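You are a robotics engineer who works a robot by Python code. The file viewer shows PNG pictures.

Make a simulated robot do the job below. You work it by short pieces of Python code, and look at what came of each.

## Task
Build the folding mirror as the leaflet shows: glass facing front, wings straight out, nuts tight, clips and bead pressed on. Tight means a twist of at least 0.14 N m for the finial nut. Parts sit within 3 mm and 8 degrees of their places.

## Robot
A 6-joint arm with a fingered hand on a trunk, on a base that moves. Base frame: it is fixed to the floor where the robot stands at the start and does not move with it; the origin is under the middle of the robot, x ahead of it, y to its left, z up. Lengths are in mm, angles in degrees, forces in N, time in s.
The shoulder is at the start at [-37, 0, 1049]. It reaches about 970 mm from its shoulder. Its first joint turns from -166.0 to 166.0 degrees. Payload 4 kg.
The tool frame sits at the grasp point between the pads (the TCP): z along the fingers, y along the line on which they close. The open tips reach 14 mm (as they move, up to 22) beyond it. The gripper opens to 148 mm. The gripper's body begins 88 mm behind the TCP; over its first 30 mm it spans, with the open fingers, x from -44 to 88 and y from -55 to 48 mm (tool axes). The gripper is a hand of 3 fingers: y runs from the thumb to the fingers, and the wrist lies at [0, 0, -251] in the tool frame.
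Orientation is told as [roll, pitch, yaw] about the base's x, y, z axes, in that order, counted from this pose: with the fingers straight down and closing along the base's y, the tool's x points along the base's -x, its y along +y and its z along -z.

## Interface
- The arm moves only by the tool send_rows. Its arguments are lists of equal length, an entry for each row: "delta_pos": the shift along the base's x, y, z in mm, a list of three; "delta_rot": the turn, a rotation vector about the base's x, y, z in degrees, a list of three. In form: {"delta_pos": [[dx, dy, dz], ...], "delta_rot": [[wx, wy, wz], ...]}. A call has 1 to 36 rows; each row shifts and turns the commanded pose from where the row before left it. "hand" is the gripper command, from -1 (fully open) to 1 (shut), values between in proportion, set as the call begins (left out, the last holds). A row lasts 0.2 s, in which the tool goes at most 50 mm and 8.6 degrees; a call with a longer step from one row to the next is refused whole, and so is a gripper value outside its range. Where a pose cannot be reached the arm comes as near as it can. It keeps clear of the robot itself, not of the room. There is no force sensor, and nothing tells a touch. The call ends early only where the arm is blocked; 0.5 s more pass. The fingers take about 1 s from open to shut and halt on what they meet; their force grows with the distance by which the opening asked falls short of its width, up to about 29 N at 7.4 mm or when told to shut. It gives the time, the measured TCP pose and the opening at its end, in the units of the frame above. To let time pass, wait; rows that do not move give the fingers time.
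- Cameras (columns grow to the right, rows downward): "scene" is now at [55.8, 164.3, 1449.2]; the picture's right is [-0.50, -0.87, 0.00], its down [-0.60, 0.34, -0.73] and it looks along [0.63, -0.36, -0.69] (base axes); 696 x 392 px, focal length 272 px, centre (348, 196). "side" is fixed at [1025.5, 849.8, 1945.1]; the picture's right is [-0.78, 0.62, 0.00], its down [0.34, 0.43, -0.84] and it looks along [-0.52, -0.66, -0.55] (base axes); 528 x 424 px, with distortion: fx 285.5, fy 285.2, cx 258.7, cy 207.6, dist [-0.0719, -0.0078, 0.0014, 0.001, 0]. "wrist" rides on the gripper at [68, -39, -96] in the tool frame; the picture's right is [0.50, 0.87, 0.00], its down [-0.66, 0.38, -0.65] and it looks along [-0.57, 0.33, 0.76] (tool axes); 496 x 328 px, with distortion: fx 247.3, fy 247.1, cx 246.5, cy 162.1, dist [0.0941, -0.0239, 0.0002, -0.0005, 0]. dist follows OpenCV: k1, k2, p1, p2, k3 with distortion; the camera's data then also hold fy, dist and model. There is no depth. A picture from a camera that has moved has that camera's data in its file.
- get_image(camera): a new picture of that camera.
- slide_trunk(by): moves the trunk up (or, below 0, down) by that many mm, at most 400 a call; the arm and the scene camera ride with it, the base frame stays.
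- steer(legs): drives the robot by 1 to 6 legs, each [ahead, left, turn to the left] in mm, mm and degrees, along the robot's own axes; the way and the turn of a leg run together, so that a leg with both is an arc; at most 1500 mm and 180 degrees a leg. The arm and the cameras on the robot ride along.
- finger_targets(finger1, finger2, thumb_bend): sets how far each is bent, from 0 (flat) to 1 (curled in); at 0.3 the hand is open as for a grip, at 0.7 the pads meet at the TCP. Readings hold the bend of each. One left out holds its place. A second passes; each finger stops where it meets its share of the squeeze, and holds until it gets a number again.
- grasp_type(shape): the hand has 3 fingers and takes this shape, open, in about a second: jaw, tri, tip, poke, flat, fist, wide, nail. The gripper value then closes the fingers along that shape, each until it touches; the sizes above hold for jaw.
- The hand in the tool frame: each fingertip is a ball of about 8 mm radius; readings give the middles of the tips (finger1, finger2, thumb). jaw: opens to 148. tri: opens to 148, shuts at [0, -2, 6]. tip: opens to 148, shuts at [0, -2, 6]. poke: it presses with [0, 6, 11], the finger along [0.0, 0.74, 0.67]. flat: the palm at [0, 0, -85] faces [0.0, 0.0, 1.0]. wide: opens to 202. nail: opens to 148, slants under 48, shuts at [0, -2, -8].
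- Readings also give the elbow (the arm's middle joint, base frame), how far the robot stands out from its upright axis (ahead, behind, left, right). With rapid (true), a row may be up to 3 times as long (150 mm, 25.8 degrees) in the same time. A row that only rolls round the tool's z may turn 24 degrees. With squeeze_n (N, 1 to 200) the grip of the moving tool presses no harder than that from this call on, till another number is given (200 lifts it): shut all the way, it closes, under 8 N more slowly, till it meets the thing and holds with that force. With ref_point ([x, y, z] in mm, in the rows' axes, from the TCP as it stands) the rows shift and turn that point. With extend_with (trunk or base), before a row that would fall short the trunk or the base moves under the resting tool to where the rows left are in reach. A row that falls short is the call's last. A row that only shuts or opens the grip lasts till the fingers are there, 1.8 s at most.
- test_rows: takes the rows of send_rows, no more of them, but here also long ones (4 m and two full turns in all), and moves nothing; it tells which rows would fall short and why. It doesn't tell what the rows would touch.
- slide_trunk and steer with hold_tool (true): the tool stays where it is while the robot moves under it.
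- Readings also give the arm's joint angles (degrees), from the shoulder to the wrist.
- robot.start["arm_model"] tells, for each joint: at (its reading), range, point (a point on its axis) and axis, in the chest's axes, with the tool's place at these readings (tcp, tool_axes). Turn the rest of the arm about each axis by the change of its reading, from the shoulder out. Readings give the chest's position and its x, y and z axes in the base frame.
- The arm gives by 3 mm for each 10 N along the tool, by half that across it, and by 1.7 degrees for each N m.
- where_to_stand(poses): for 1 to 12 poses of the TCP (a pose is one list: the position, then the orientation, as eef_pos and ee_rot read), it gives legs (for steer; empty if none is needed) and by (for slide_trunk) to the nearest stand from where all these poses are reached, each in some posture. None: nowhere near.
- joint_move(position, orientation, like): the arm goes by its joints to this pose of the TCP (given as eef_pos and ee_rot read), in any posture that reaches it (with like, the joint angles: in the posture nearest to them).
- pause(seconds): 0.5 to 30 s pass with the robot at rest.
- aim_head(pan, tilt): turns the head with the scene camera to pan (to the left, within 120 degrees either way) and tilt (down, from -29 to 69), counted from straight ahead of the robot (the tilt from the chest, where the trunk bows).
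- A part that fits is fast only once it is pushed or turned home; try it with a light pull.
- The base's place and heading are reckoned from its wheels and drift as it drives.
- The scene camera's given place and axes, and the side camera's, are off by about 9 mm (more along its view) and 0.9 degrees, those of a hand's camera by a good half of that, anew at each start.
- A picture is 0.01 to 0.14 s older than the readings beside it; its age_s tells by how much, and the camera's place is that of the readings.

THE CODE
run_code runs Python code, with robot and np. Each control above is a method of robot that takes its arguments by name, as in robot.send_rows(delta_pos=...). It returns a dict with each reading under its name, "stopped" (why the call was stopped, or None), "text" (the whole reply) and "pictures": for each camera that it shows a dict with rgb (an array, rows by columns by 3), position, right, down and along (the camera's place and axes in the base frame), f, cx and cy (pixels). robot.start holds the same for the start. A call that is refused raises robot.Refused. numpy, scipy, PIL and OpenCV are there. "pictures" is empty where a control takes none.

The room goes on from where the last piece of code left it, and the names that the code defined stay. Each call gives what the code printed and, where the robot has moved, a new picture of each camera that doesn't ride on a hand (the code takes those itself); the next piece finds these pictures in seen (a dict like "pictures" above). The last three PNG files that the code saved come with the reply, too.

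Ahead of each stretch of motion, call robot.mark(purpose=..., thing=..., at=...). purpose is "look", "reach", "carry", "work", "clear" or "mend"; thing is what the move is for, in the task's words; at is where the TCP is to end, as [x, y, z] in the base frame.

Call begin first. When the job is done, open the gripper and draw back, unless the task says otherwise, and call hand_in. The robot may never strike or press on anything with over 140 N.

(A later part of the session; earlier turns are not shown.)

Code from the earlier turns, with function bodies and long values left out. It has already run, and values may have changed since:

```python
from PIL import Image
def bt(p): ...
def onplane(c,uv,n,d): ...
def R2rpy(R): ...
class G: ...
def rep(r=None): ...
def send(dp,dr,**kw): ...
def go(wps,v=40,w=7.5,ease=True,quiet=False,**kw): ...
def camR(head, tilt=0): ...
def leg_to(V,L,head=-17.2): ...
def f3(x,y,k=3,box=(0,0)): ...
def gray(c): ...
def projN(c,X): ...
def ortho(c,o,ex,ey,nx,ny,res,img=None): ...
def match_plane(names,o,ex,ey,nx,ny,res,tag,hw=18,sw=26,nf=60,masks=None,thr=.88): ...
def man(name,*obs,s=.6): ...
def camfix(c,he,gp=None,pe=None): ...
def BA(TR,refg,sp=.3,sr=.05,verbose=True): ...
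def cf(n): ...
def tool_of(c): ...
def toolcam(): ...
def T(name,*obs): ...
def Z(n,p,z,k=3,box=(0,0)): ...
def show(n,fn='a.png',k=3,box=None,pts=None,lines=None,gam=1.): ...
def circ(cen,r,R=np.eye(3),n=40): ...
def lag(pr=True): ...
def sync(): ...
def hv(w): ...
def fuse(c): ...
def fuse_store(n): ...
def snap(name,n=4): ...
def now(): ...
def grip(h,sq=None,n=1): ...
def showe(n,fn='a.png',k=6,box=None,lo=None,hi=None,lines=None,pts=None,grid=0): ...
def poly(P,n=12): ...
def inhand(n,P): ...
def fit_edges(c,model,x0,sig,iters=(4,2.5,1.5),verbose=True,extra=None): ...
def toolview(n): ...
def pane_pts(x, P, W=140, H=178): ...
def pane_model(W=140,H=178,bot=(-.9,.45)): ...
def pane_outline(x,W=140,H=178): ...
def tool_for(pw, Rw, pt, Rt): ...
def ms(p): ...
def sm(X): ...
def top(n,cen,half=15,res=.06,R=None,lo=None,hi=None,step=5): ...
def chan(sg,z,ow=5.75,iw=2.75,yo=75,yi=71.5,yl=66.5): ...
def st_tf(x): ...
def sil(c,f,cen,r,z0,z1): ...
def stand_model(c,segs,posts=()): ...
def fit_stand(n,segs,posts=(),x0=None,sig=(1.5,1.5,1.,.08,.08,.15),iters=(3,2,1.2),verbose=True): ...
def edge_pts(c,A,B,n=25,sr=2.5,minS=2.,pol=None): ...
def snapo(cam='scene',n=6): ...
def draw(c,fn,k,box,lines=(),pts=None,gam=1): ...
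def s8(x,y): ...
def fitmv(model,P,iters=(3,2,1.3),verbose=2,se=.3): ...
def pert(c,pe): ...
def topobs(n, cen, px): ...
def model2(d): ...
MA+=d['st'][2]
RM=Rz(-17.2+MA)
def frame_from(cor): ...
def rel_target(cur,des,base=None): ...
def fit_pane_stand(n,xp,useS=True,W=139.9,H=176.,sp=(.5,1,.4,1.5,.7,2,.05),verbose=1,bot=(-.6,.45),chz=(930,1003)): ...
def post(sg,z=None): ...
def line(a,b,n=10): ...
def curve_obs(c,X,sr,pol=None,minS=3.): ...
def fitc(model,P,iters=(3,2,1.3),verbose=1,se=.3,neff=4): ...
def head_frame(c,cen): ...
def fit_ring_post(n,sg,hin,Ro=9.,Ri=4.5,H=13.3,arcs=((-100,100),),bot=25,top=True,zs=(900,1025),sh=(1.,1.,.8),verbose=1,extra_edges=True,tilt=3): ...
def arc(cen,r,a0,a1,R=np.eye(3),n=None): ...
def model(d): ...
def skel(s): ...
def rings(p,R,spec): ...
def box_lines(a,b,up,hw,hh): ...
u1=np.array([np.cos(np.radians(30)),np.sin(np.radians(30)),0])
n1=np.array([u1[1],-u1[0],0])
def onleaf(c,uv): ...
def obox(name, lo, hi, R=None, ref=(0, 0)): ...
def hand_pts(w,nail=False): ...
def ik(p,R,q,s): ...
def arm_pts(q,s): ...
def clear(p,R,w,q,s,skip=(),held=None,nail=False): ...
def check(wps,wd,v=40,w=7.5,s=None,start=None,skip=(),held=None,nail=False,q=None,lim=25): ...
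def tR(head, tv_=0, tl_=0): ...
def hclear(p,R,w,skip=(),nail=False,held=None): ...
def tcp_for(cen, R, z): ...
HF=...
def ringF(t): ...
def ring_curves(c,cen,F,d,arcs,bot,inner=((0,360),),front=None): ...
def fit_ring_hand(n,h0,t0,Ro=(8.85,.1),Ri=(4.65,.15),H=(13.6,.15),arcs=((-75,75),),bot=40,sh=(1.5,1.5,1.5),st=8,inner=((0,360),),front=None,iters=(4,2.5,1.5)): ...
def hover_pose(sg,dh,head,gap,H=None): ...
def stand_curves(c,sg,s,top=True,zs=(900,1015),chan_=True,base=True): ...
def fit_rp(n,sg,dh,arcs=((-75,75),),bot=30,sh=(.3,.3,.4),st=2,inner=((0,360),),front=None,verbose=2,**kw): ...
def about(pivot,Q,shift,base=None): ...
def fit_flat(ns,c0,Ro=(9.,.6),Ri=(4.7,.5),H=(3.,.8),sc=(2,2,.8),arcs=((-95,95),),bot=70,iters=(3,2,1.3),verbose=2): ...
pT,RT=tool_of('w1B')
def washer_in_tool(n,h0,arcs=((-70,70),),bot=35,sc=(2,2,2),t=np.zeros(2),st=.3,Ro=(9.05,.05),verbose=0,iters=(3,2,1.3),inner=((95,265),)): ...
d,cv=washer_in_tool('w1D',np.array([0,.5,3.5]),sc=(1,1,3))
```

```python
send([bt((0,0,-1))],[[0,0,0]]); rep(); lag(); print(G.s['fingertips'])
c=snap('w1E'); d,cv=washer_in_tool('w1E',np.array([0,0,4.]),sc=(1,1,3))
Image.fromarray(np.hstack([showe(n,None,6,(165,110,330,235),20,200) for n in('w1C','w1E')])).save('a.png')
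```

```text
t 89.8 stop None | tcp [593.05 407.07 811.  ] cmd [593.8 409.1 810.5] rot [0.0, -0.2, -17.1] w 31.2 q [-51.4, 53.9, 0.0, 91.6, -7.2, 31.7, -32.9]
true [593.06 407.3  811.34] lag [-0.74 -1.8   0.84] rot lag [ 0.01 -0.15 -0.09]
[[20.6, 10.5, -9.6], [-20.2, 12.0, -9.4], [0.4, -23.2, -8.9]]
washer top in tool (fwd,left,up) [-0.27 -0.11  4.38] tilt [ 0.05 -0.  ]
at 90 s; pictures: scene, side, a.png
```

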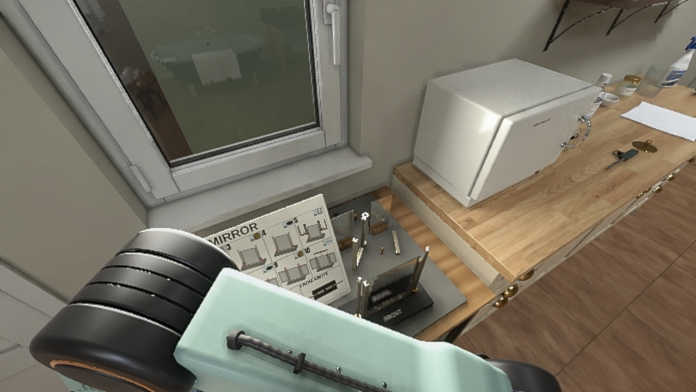

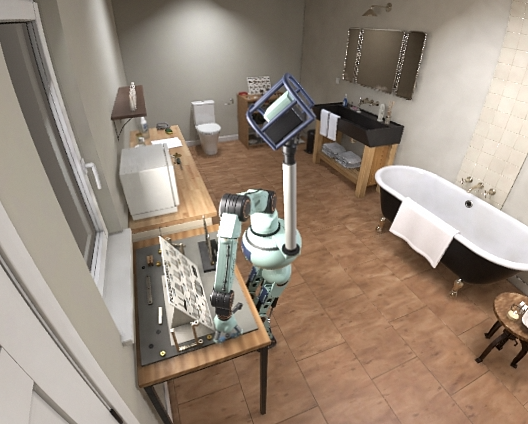

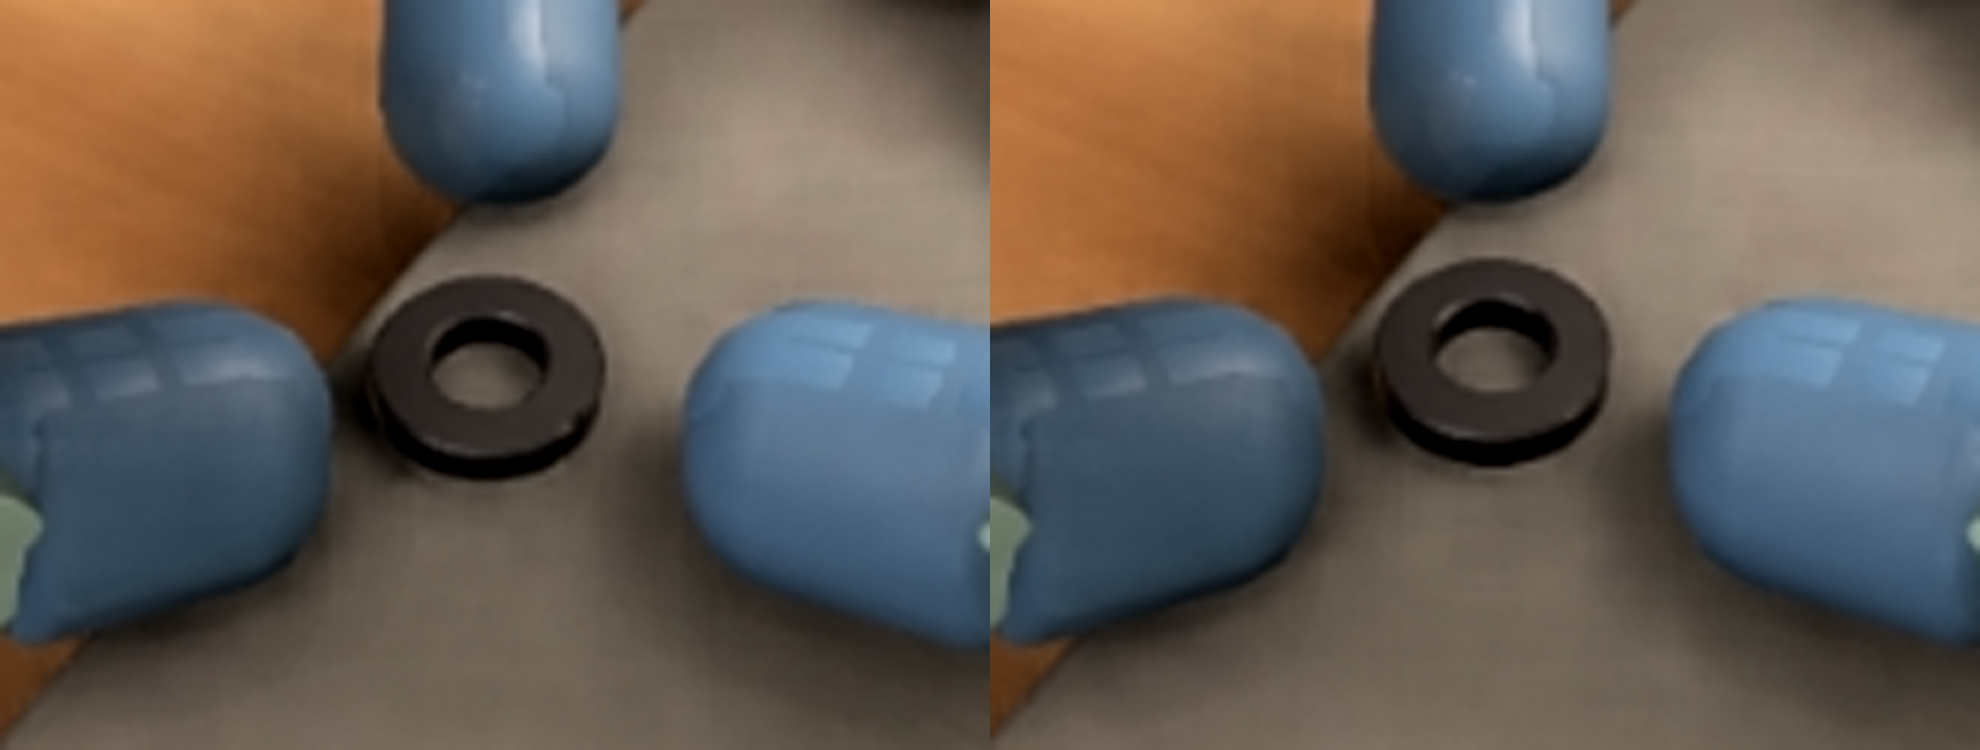

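```python
grip(1,5); lag()
c=snap('w1F'); im1=showe('w1F',None,8,(195,120,305,225),20,200); Image.fromarray(im1).save('a.png')
```

```text
t 90.5 stop None | tcp [592.98 406.95 811.  ] cmd [593.8 409.1 810.5] rot [-0.1, -0.1, -17.1] w 18.6 q [-51.4, 53.9, 0.0, 91.6, -7.2, 31.8, -32.9]
[[14.1, 7.9, -8.8], [-14.1, 7.7, -9.0], [0.0, -16.1, -8.5]] [0.71, 0.71, 0.59]
true [592.99 407.13 811.28] lag [-0.81 -1.97  0.78] rot lag [-0.06 -0.09 -0.09]
at 90 s; pictures: scene, side, a.png
```

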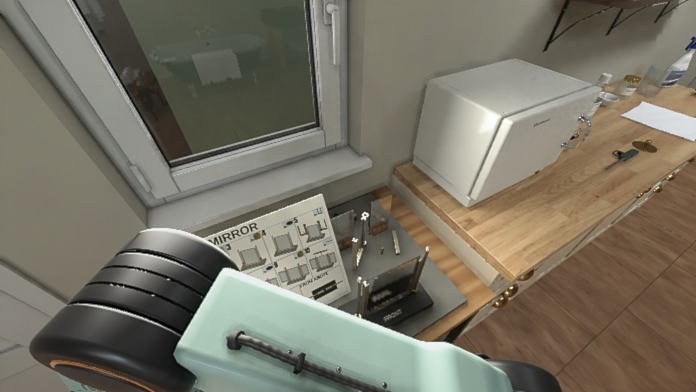

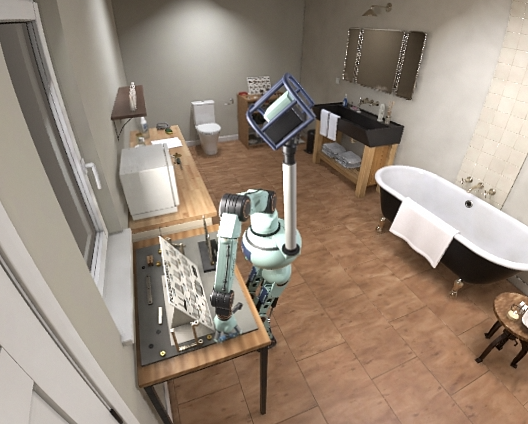

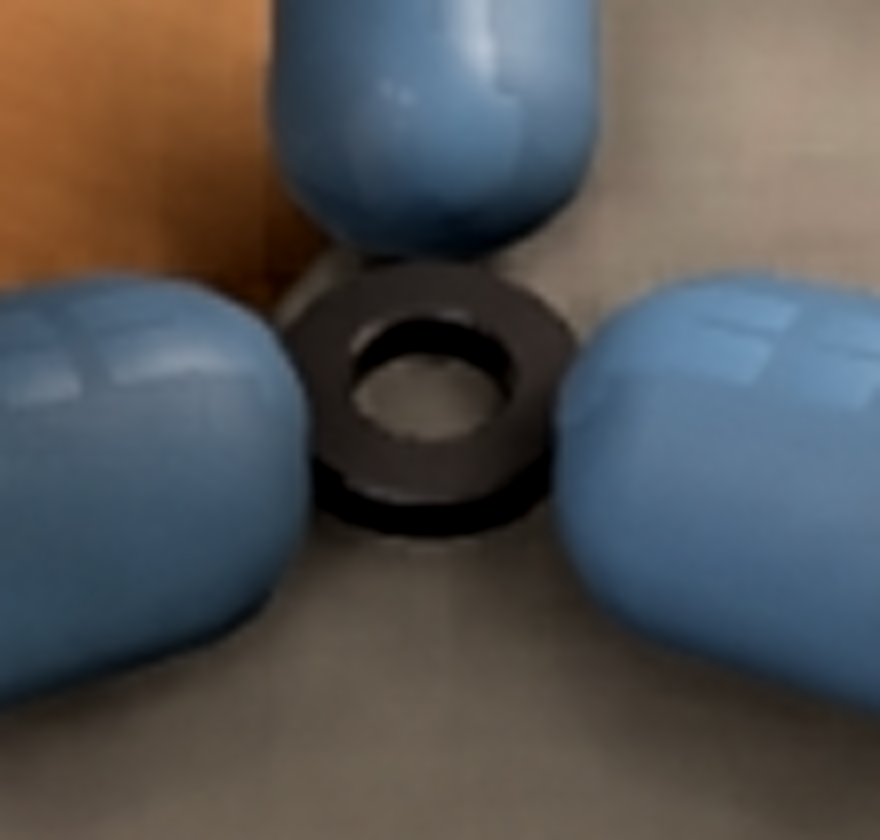

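```python
robot.mark(purpose='carry',thing='washer',at=post(-1,1030).tolist())
send([[0,0,8]]*3,[[0,0,0]]*3); rep(); print(G.s['fingertips'])
c=snap('w1G'); dw,cv=washer_in_tool('w1G',np.array([0,0,3.5]),sc=(1,1,3),st=5,arcs=((-75,-25),(25,75)),verbose=2)
showe('w1G','a.png',8,(195,120,305,225),20,200,lines=cv)
```

```text
t 91.6 stop None | tcp [593.06 407.71 833.2 ] cmd [593.8 409.1 834.5] rot [-0.1, -0.1, -17.1] w 0.0 q [-51.5, 51.2, 0.0, 92.6, -6.9, 33.5, -33.2]
[[7.0, 3.7, -6.6], [-7.3, 4.7, -6.8], [-0.1, -8.6, -7.8]]
cost 24.8 h [-0.14  0.13  3.01]+-[0.86 0.19 1.11] | t [-1.64 -0.27]+-[3.4  2.22] | Ro 9.06+-0.05
  out:-0.07/0.52(n3,S12); in:0.49/0.49(n9,S5); bot:-0.23/0.35(n4,S23)
washer top in tool (fwd,left,up) [-0.14  0.13  3.01] tilt [-1.64 -0.27]
at 92 s; pictures: scene, side, a.png
```

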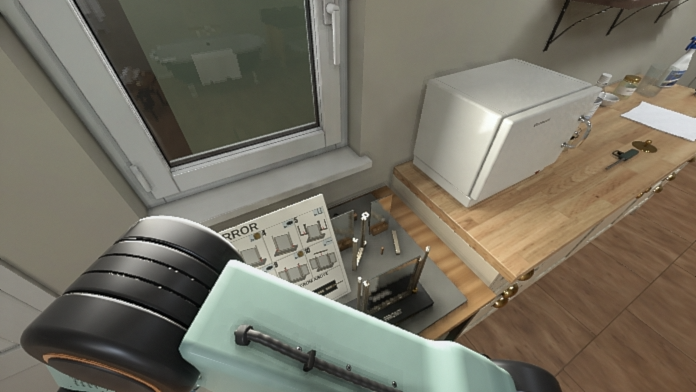

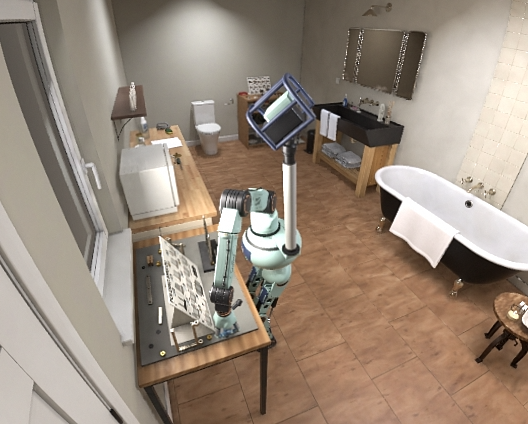

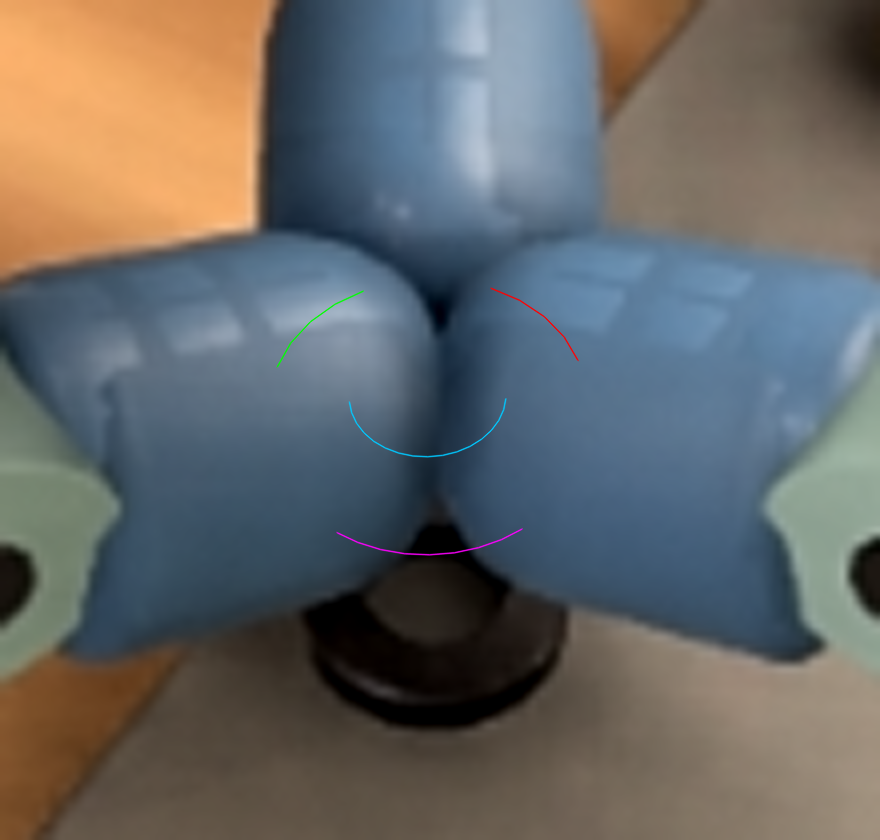

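```python
robot.mark(purpose='mend',thing='washer',at=bt((593.2,407.4,811)).tolist())
go([(G.p+[0,0,-15],None)],v=5,ease=False,hand=hv(29),squeeze_n=200); lag(); print(G.s['fingertips'])
c=snap('w1H'); dw,cv=washer_in_tool('w1H',np.array([0,0,-2.5]),sc=(2,2,3),iters=(5,3,1.5))
showe('w1H','a.png',8,(165,110,330,235),20,200,lines=cv)
DCn=camfix(snapo('side',10),G.hd); draw(DCn,'b.png',16,(205,305,255,345))
```

```text
t 92.7 stop None | tcp [592.15 407.95 817.7 ] cmd [593.8 409.1 819.5] rot [-0.1, -0.1, -17.1] w 26.9 q [-51.5, 53.1, 0.0, 92.0, -7.1, 32.2, -32.9]
true [591.89 407.86 817.89] lag [-1.91 -1.24 -1.61] rot lag [-0.08 -0.11 -0.1 ]
[[19.2, 11.2, -8.5], [-18.4, 11.2, -8.4], [-0.7, -22.5, -8.6]]
washer top in tool (fwd,left,up) [ 1.19 -1.38 -1.88] tilt [0.03 0.01]
at 93 s; pictures: scene, side, a.png, b.png
```

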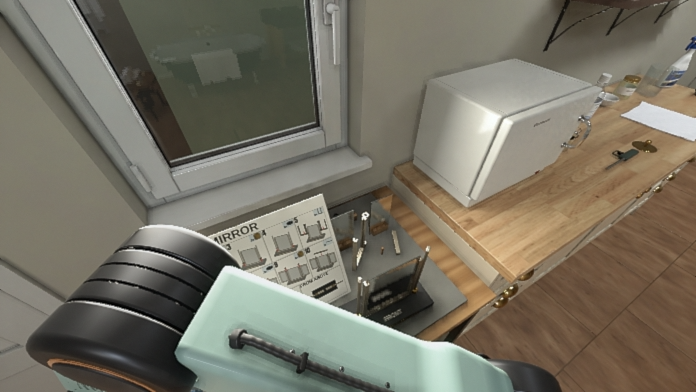

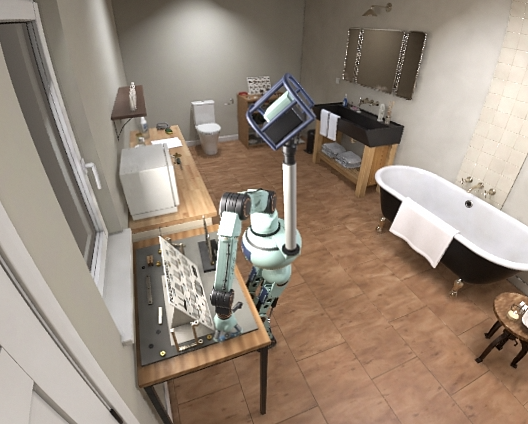

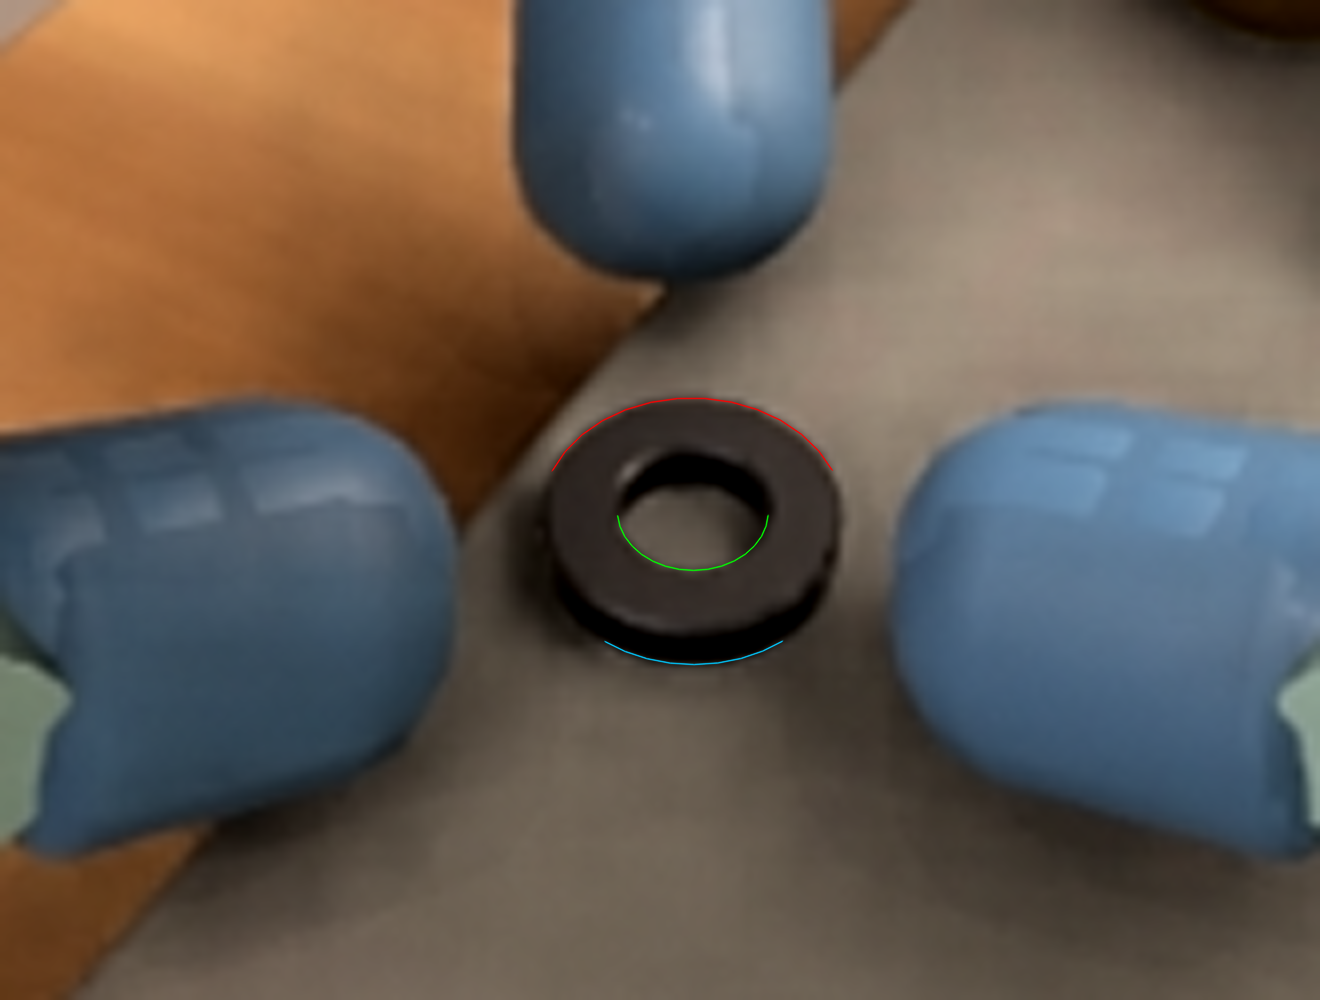

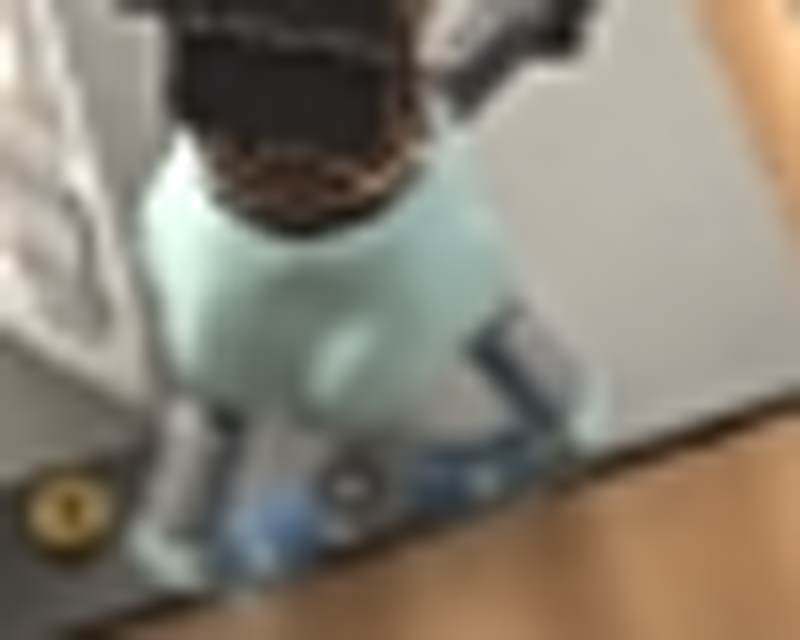

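```python
send([bt((1.7,-.6,-3)),bt((0,0,-2.5)),bt((0,0,-1.7))],[[0,0,0]]*3); rep(); print(G.s['fingertips'])
c=snap('w1I'); dw,cv=washer_in_tool('w1I',np.array([0,0,4]),sc=(1,1,3))
grip(1,5); grip(1,5,3)
c=snap('w1J'); dw,cv=washer_in_tool('w1J',np.array([0,0,4]),sc=(1,1,3),arcs=((-60,-20),(20,60)),bot=30,st=3)
showe('w1J','a.png',8,(195,120,305,225),20,200,lines=cv)
```

```text
t 93.8 stop None | tcp [593.11 406.88 812.9 ] cmd [595.5 408.5 812.3] rot [-0.1, -0.1, -17.1] w 28.6 q [-51.3, 53.8, 0.0, 91.7, -7.2, 31.8, -33.0]
[[19.2, 11.2, -8.5], [-18.4, 11.2, -8.4], [-0.7, -22.5, -8.6]]
washer top in tool (fwd,left,up) [0.47 0.26 4.14] tilt [0.04 0.02]
t 94.5 stop None | tcp [592.94 406.73 812.7 ] cmd [595.5 408.5 812.3] rot [-0.1, -0.1, -17.1] w 16.4 q [-51.3, 53.8, 0.0, 91.7, -7.2, 31.8, -33.1]
[[12.8, 7.5, -7.6], [-13.5, 7.5, -7.8], [-0.3, -15.0, -8.7]] [0.71, 0.71, 0.6]
t 95.3 stop None | tcp [593.52 407.22 812.7 ] cmd [595.5 408.5 812.3] rot [-0.1, -0.1, -17.1] w 13.2 q [-51.3, 53.8, 0.0, 91.7, -7.2, 31.8, -33.1]
[[11.7, 7.3, -8.8], [-12.5, 7.2, -8.0], [-0.2, -13.9, -8.0]] [0.72, 0.72, 0.6]
washer top in tool (fwd,left,up) [ 0.24 -0.77  3.91] tilt [-0.13  0.74]
at 95 s; pictures: scene, side, a.png
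```

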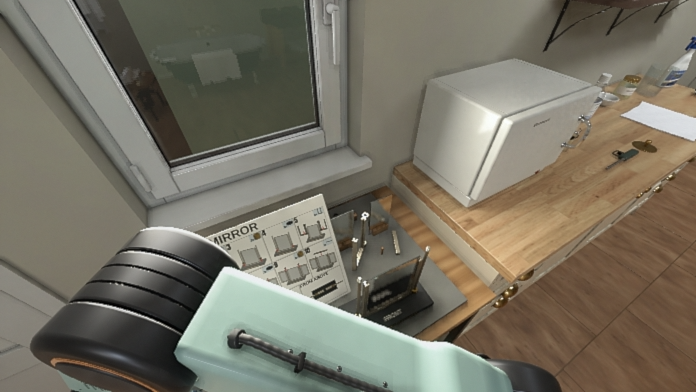

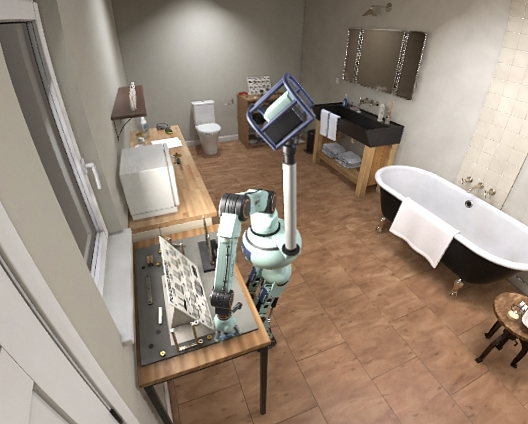

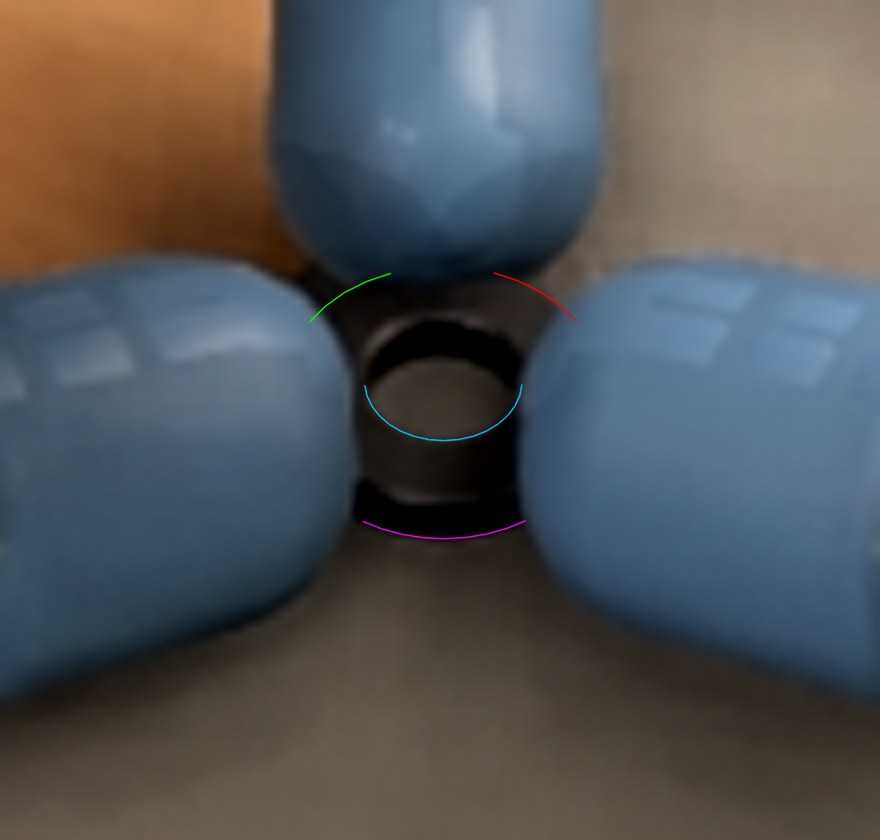

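```python
print([(round(X@u1,1),round(X[2],1)) for X in[onplane(toolcam(),f3(*q),n1,10) for q in[(83,535),(449,627)]]])
send([[0,0,4]],[[0,0,0]]); rep(); print(G.s['fingertips'])
c=snap('w1K'); dw,cv=washer_in_tool('w1K',np.array([0,-.7,3]),sc=(1,1,3),arcs=((-60,-20),(20,60)),bot=30,st=3)
showe('w1K','a.png',8,(195,120,305,225),20,200,lines=cv)
```

```text
[(np.float64(60.1), np.float64(-46.4)), (np.float64(43.1), np.float64(-18.9))]
t 95.8 stop None | tcp [594.56 406.91 814.7 ] cmd [595.5 408.5 816.3] rot [-0.1, -0.1, -17.1] w 11.9 q [-51.3, 53.4, 0.0, 91.9, -7.1, 32.0, -33.1]
[[12.6, 6.3, -8.3], [-12.5, 7.2, -8.0], [-0.2, -13.9, -8.0]]
washer top in tool (fwd,left,up) [ 0.46 -0.73  2.97] tilt [1.04 1.06]
at 96 s; pictures: scene, side, a.png
```

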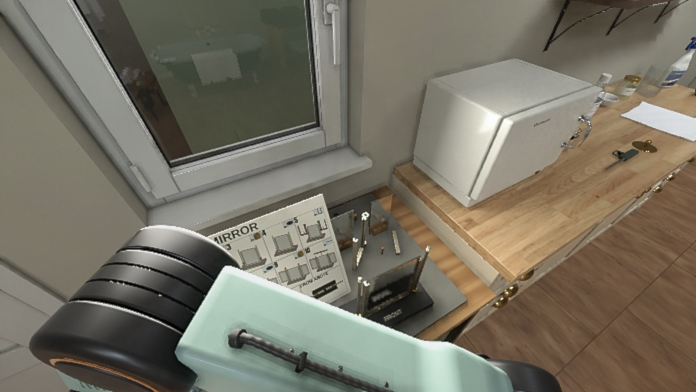

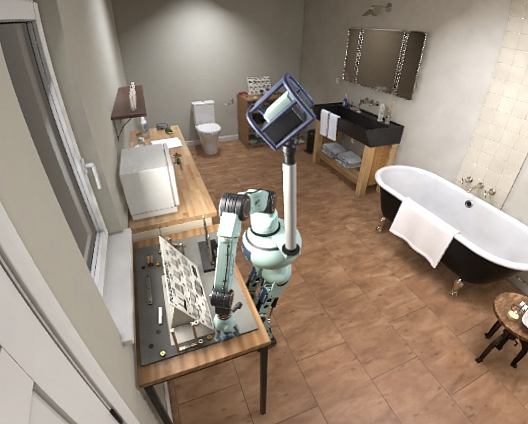

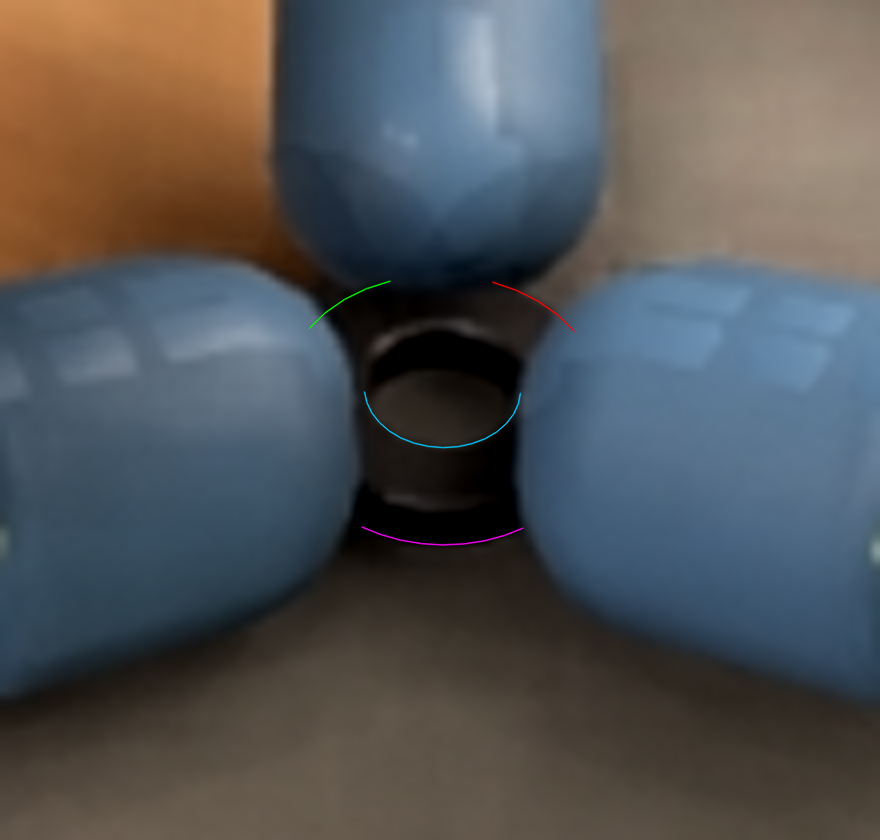

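```python
send([[0,0,5],[0,0,5]],[[0,0,0]]*2); rep(); print(G.s['fingertips'])
c=snap('w1L'); dw,cv=washer_in_tool('w1L',np.array([0.4,-.7,3]),sc=(1,1,3),arcs=((-60,-20),(20,60)),bot=30,st=3)
showe('w1L','a.png',8,(195,120,305,225),20,200,lines=cv)
```

```text
t 96.7 stop None | tcp [594.21 406.7  823.2 ] cmd [595.5 408.5 826.3] rot [-0.1, -0.1, -17.1] w 11.9 q [-51.3, 52.2, 0.0, 92.3, -7.0, 32.8, -33.3]
[[12.6, 6.3, -8.3], [-12.5, 7.2, -8.0], [-0.2, -13.9, -8.0]]
washer top in tool (fwd,left,up) [ 0.77 -0.77  2.5 ] tilt [1.   1.44]
at 97 s; pictures: scene, side, a.png
```

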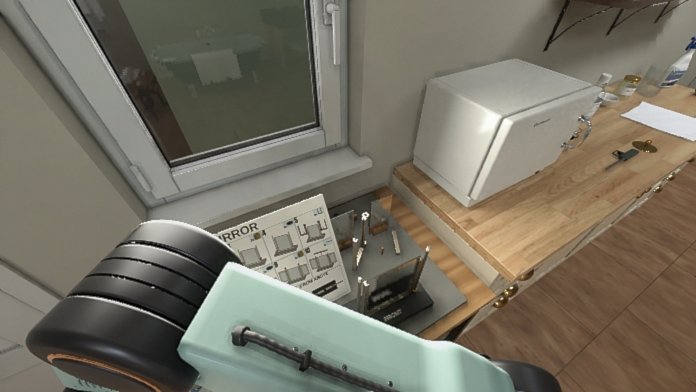

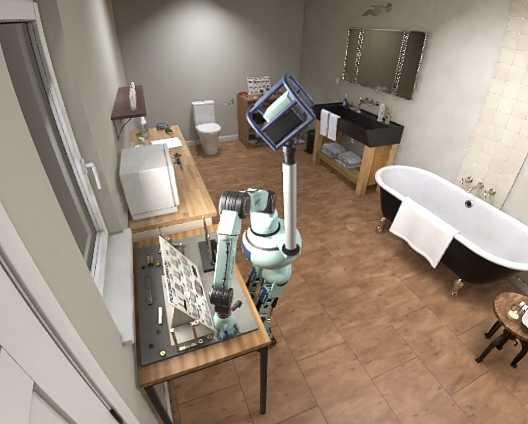

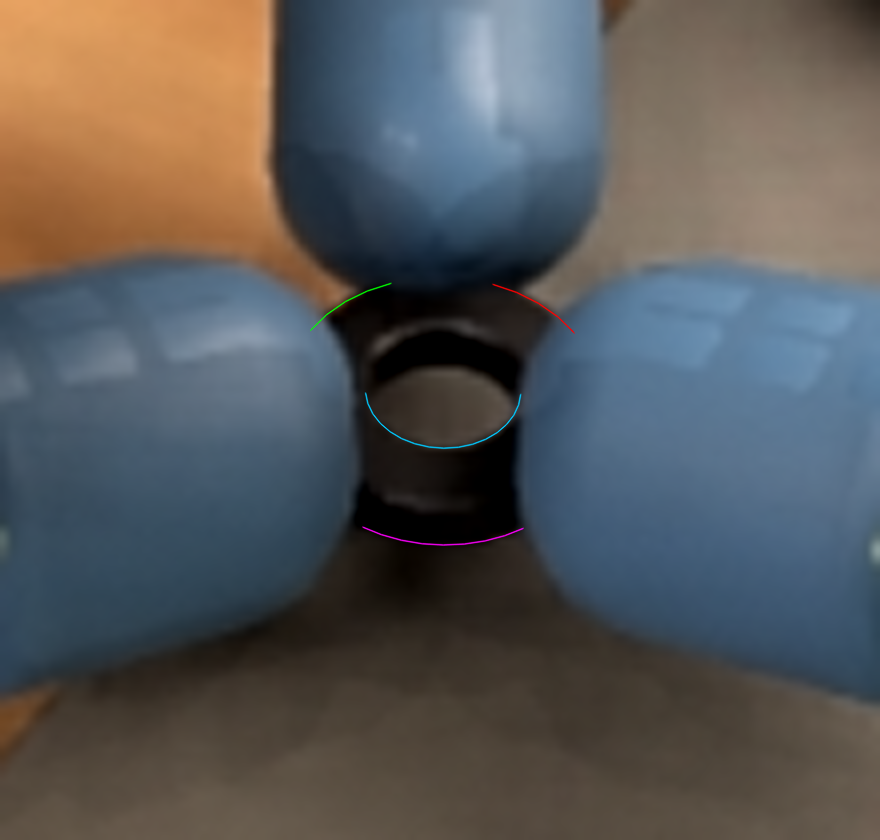

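```python
sync()
robot.mark(purpose='carry',thing='washer',at=post(1,1034).tolist())
dh=dict(h=HF@np.array([.45,-.75,2.95]),t=np.zeros(2),Ro=9.05,Ri=4.5,H=3.,bv=0.)
ph,Rh=hover_pose(1,dh,MA,20)
wp=[(bt((585,385,860)),None,20),(bt((560,250,990)),camR(15,0),38),(bt((552,60,1072)),Rh,38),(ph+bt((0,15,8)),Rh,28),(ph,None,12)]
go(wp); lag(); print(G.s['fingertips'])
c=snap('w1M',6)
WA=dict(arcs=((-60,-25),(25,60)),bot=28,inner=((110,250),))
d,off,cv=fit_rp('w1M',1,dh,sh=(.3,.3,.4),top=(-110,110),**WA)
showe('w1M','a.png',12,(212,140,282,250),lines=cv)
```

```text
true [594.12 406.38 824.13] lag [-1.38 -2.12 -2.17] rot lag [-0.07 -0.09 -0.15]
t 100.7 stop None | tcp [ 548.97  -14.93 1063.9 ] cmd [ 549.39  -16.08 1062.15] rot [0.2, 0.1, -51.1] w 12.2 q [-1.4, -5.8, 0.0, 137.6, 0.1, 43.6, -55.1]
true [ 549.3   -15.01 1063.71] lag [-0.1   1.07  1.56] rot lag [0.23 0.04 0.31]
[[12.6, 6.3, -8.3], [-12.5, 7.2, -8.0], [-0.2, -13.9, -8.0]]
cost 41.8 h [-0.7  -0.32 -3.  ]+-[0.2  0.14 0.27] | t [0.04 0.95]+-[1.04 0.79] | s [ 1.03  0.06 -0.35]+-[0.25 0.1  0.49]
  out:-0.04/0.09(n3,S75); out:-0.00/0.11(n4,S52); in:0.49/0.49(n13,S57); bot:-0.14/0.17(n9,S169); ptop:0.68/0.68(n22,S50); sil:-0.17/0.72(n25,S29); sil:0.06/0.08(n25,S38); bb:-0.03/0.03(n8,S33); chf:-0.04/0.08(n4,S175); chb:-0.07/0.07(n4,S178)
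OFF [-1.25  1.12 21.96] axis lean [ 1.01 -0.26]
at 101 s; pictures: scene, side, a.png
```

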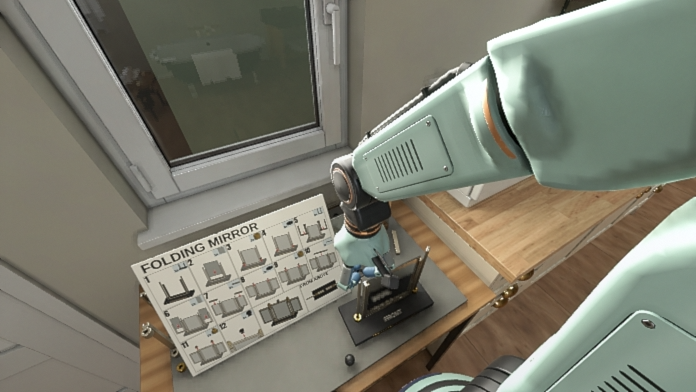

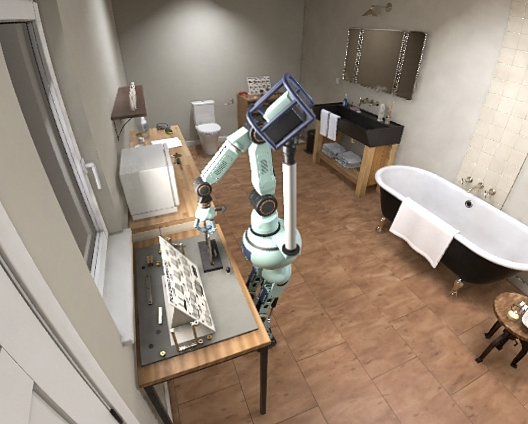

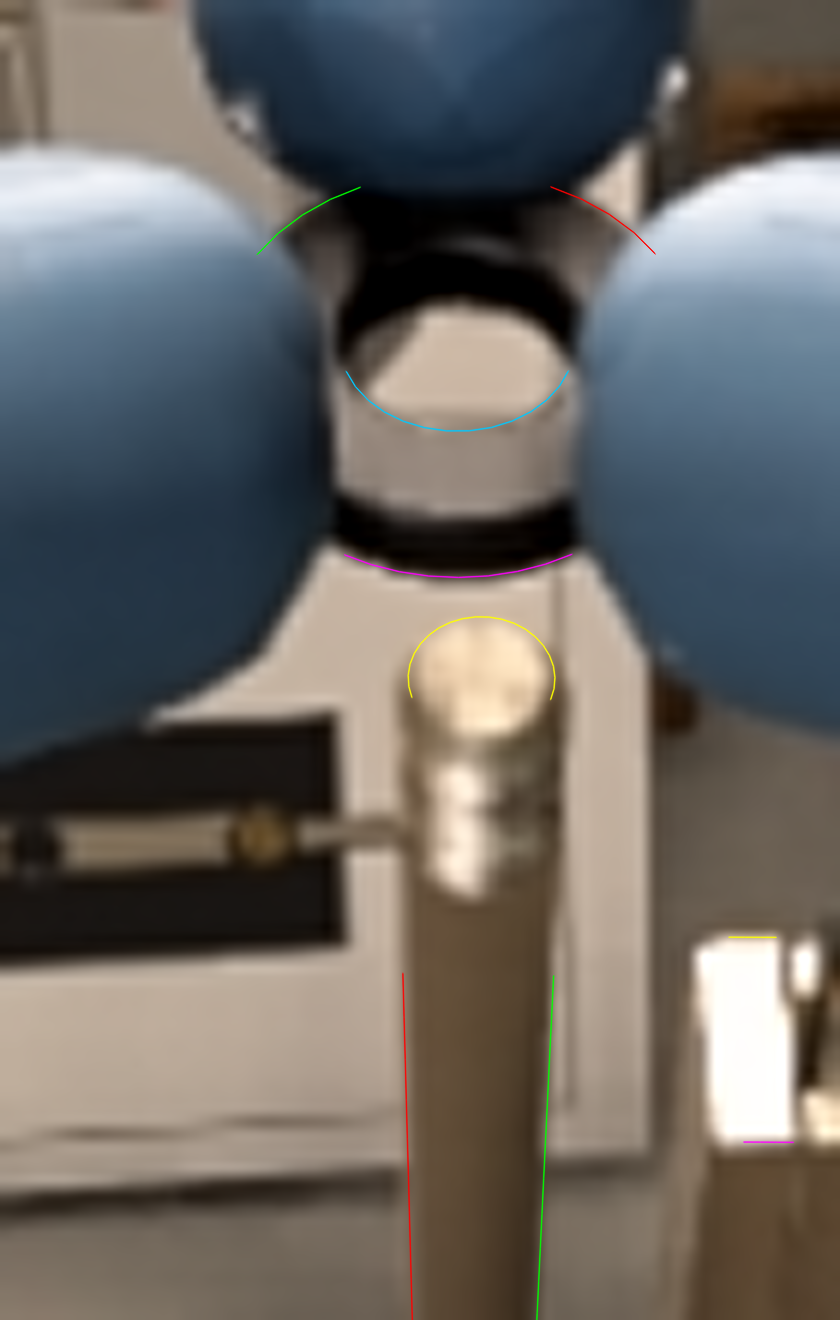

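```python
go([(G.p-RM@np.array([off[0],off[1],off[2]-6]),None,8),(G.p-RM@np.array([off[0],off[1],off[2]-2.3]),None,4)],ease=False); lag()
c=snap('w1N',6)
d,off,cv=fit_rp('w1N',1,dh,sh=(.3,.3,.4),top=False,**WA)
showe('w1N','a.png',12,(212,140,282,250),lines=cv+[circ(post(1)+RM@d['s'],3.3)])
```

```text
t 101.6 stop None | tcp [ 550.84  -15.92 1043.4 ] cmd [ 550.55  -17.29 1042.49] rot [0.2, 0.0, -51.1] w 12.2 q [-1.3, -3.1, 0.0, 138.9, 0.1, 39.6, -55.2]
true [ 550.58  -16.04 1043.95] lag [0.03 1.25 1.46] rot lag [ 0.19 -0.01  0.29]
cost 34.7 h [-0.78 -0.42 -2.95]+-[0.19 0.14 0.27] | t [1.5  0.61]+-[1.04 0.75] | s [ 1.13 -0.36 -0.26]+-[0.28 0.09 0.5 ]
  out:0.34/0.45(n4,S53); out:-0.02/0.18(n4,S41); in:0.10/0.11(n11,S72); bot:-0.03/0.08(n9,S110); sil:-0.45/0.48(n25,S26); sil:0.11/0.11(n25,S36); bb:0.02/0.02(n8,S48); chf:-0.43/0.43(n4,S168); chb:0.36/0.36(n4,S177)
OFF [0.04 0.56 2.06] axis lean [ 0.62 -1.69]
at 102 s; pictures: scene, side, a.png
```

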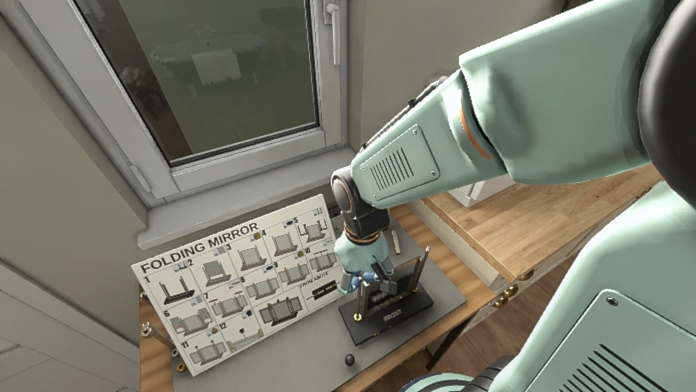

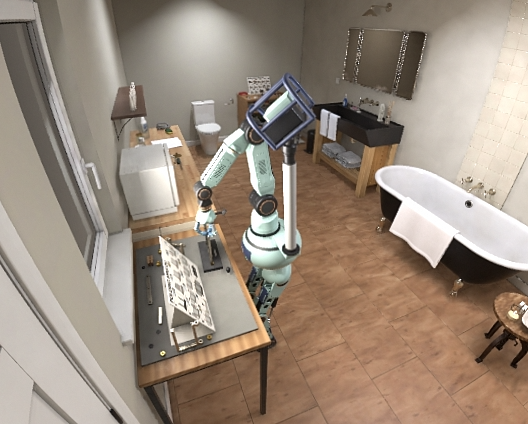

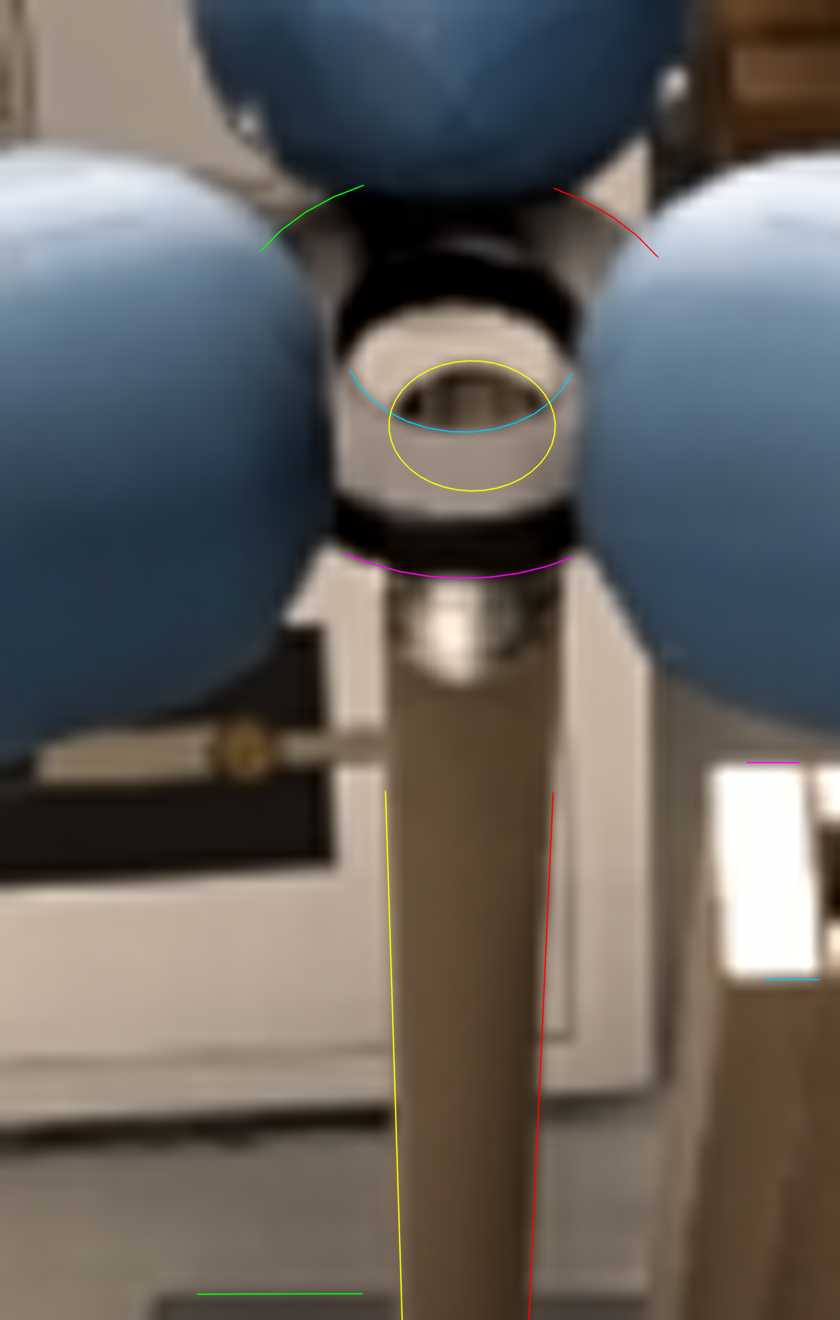

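```python
go([(G.p+RM@np.array([-.3,-.6,-.7]),None,2),(G.p+RM@np.array([-.3,-.6,-8.]),None,2)],ease=False); lag(); print(G.s['fingertips'])
c=snap('w1O',4)
showe('w1O','a.png',10,(212,140,282,250))
```

```text
t 102.9 stop None | tcp [ 548.92  -17.15 1035.1 ] cmd [ 550.21  -17.86 1034.49] rot [0.2, 0.1, -51.1] w 12.2 q [-1.1, -2.1, 0.0, 139.5, 0.1, 38.0, -55.5]
true [ 549.28  -17.1  1035.35] lag [-0.93  0.76  0.86] rot lag [0.17 0.07 0.31]
[[12.6, 6.3, -8.3], [-12.5, 7.2, -8.0], [-0.2, -13.9, -8.0]]
at 103 s; pictures: scene, side, a.png
```

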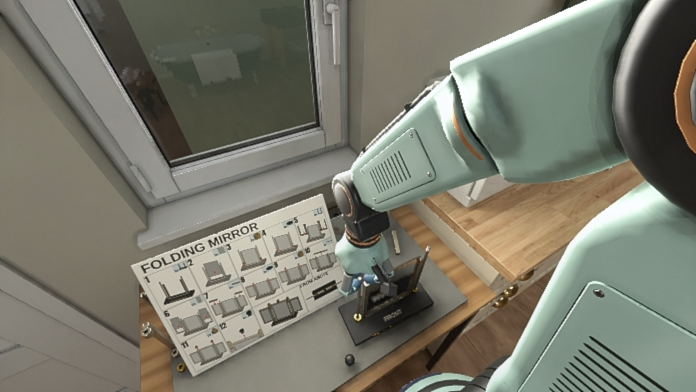

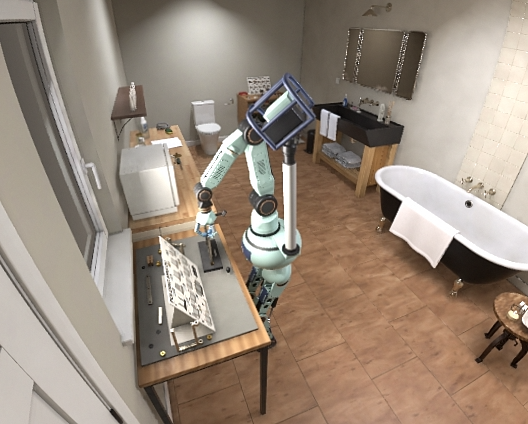

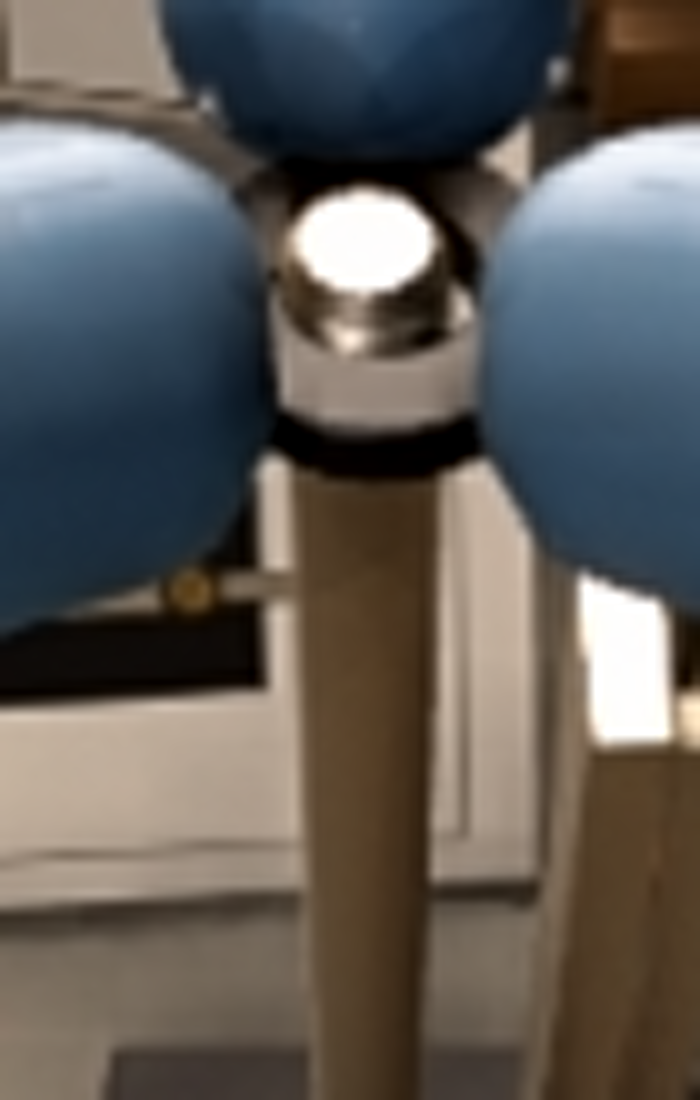

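```python
go([(G.p+RM@np.array([.2,.5,-8.]),None,4)],ease=False)
robot.mark(purpose='clear',thing='washer',at=(G.p+[0,0,45]).tolist())
grip(hv(28))
c=snap('w1P'); show('w1P','a.png',k=3); showe('w1P','b.png',14,(222,265,282,315),0,200)
```

```text
t 103.8 stop None | tcp [ 548.95  -17.24 1028.  ] cmd [ 550.45  -17.38 1026.49] rot [0.2, 0.0, -51.1] w 12.2 q [-1.1, -1.0, 0.0, 140.0, 0.1, 36.4, -55.5]
t 105.0 stop None | tcp [ 548.76  -17.3  1028.  ] cmd [ 550.45  -17.38 1026.49] rot [0.2, 0.0, -51.1] w 27.1 q [-1.1, -1.0, 0.0, 140.0, 0.1, 36.4, -55.4]
[[19.6, 11.4, -8.2], [-18.4, 11.3, -7.7], [0.3, -21.7, -7.7]] [0.67, 0.68, 0.55]
at 105 s; pictures: scene, side, a.png, b.png
```

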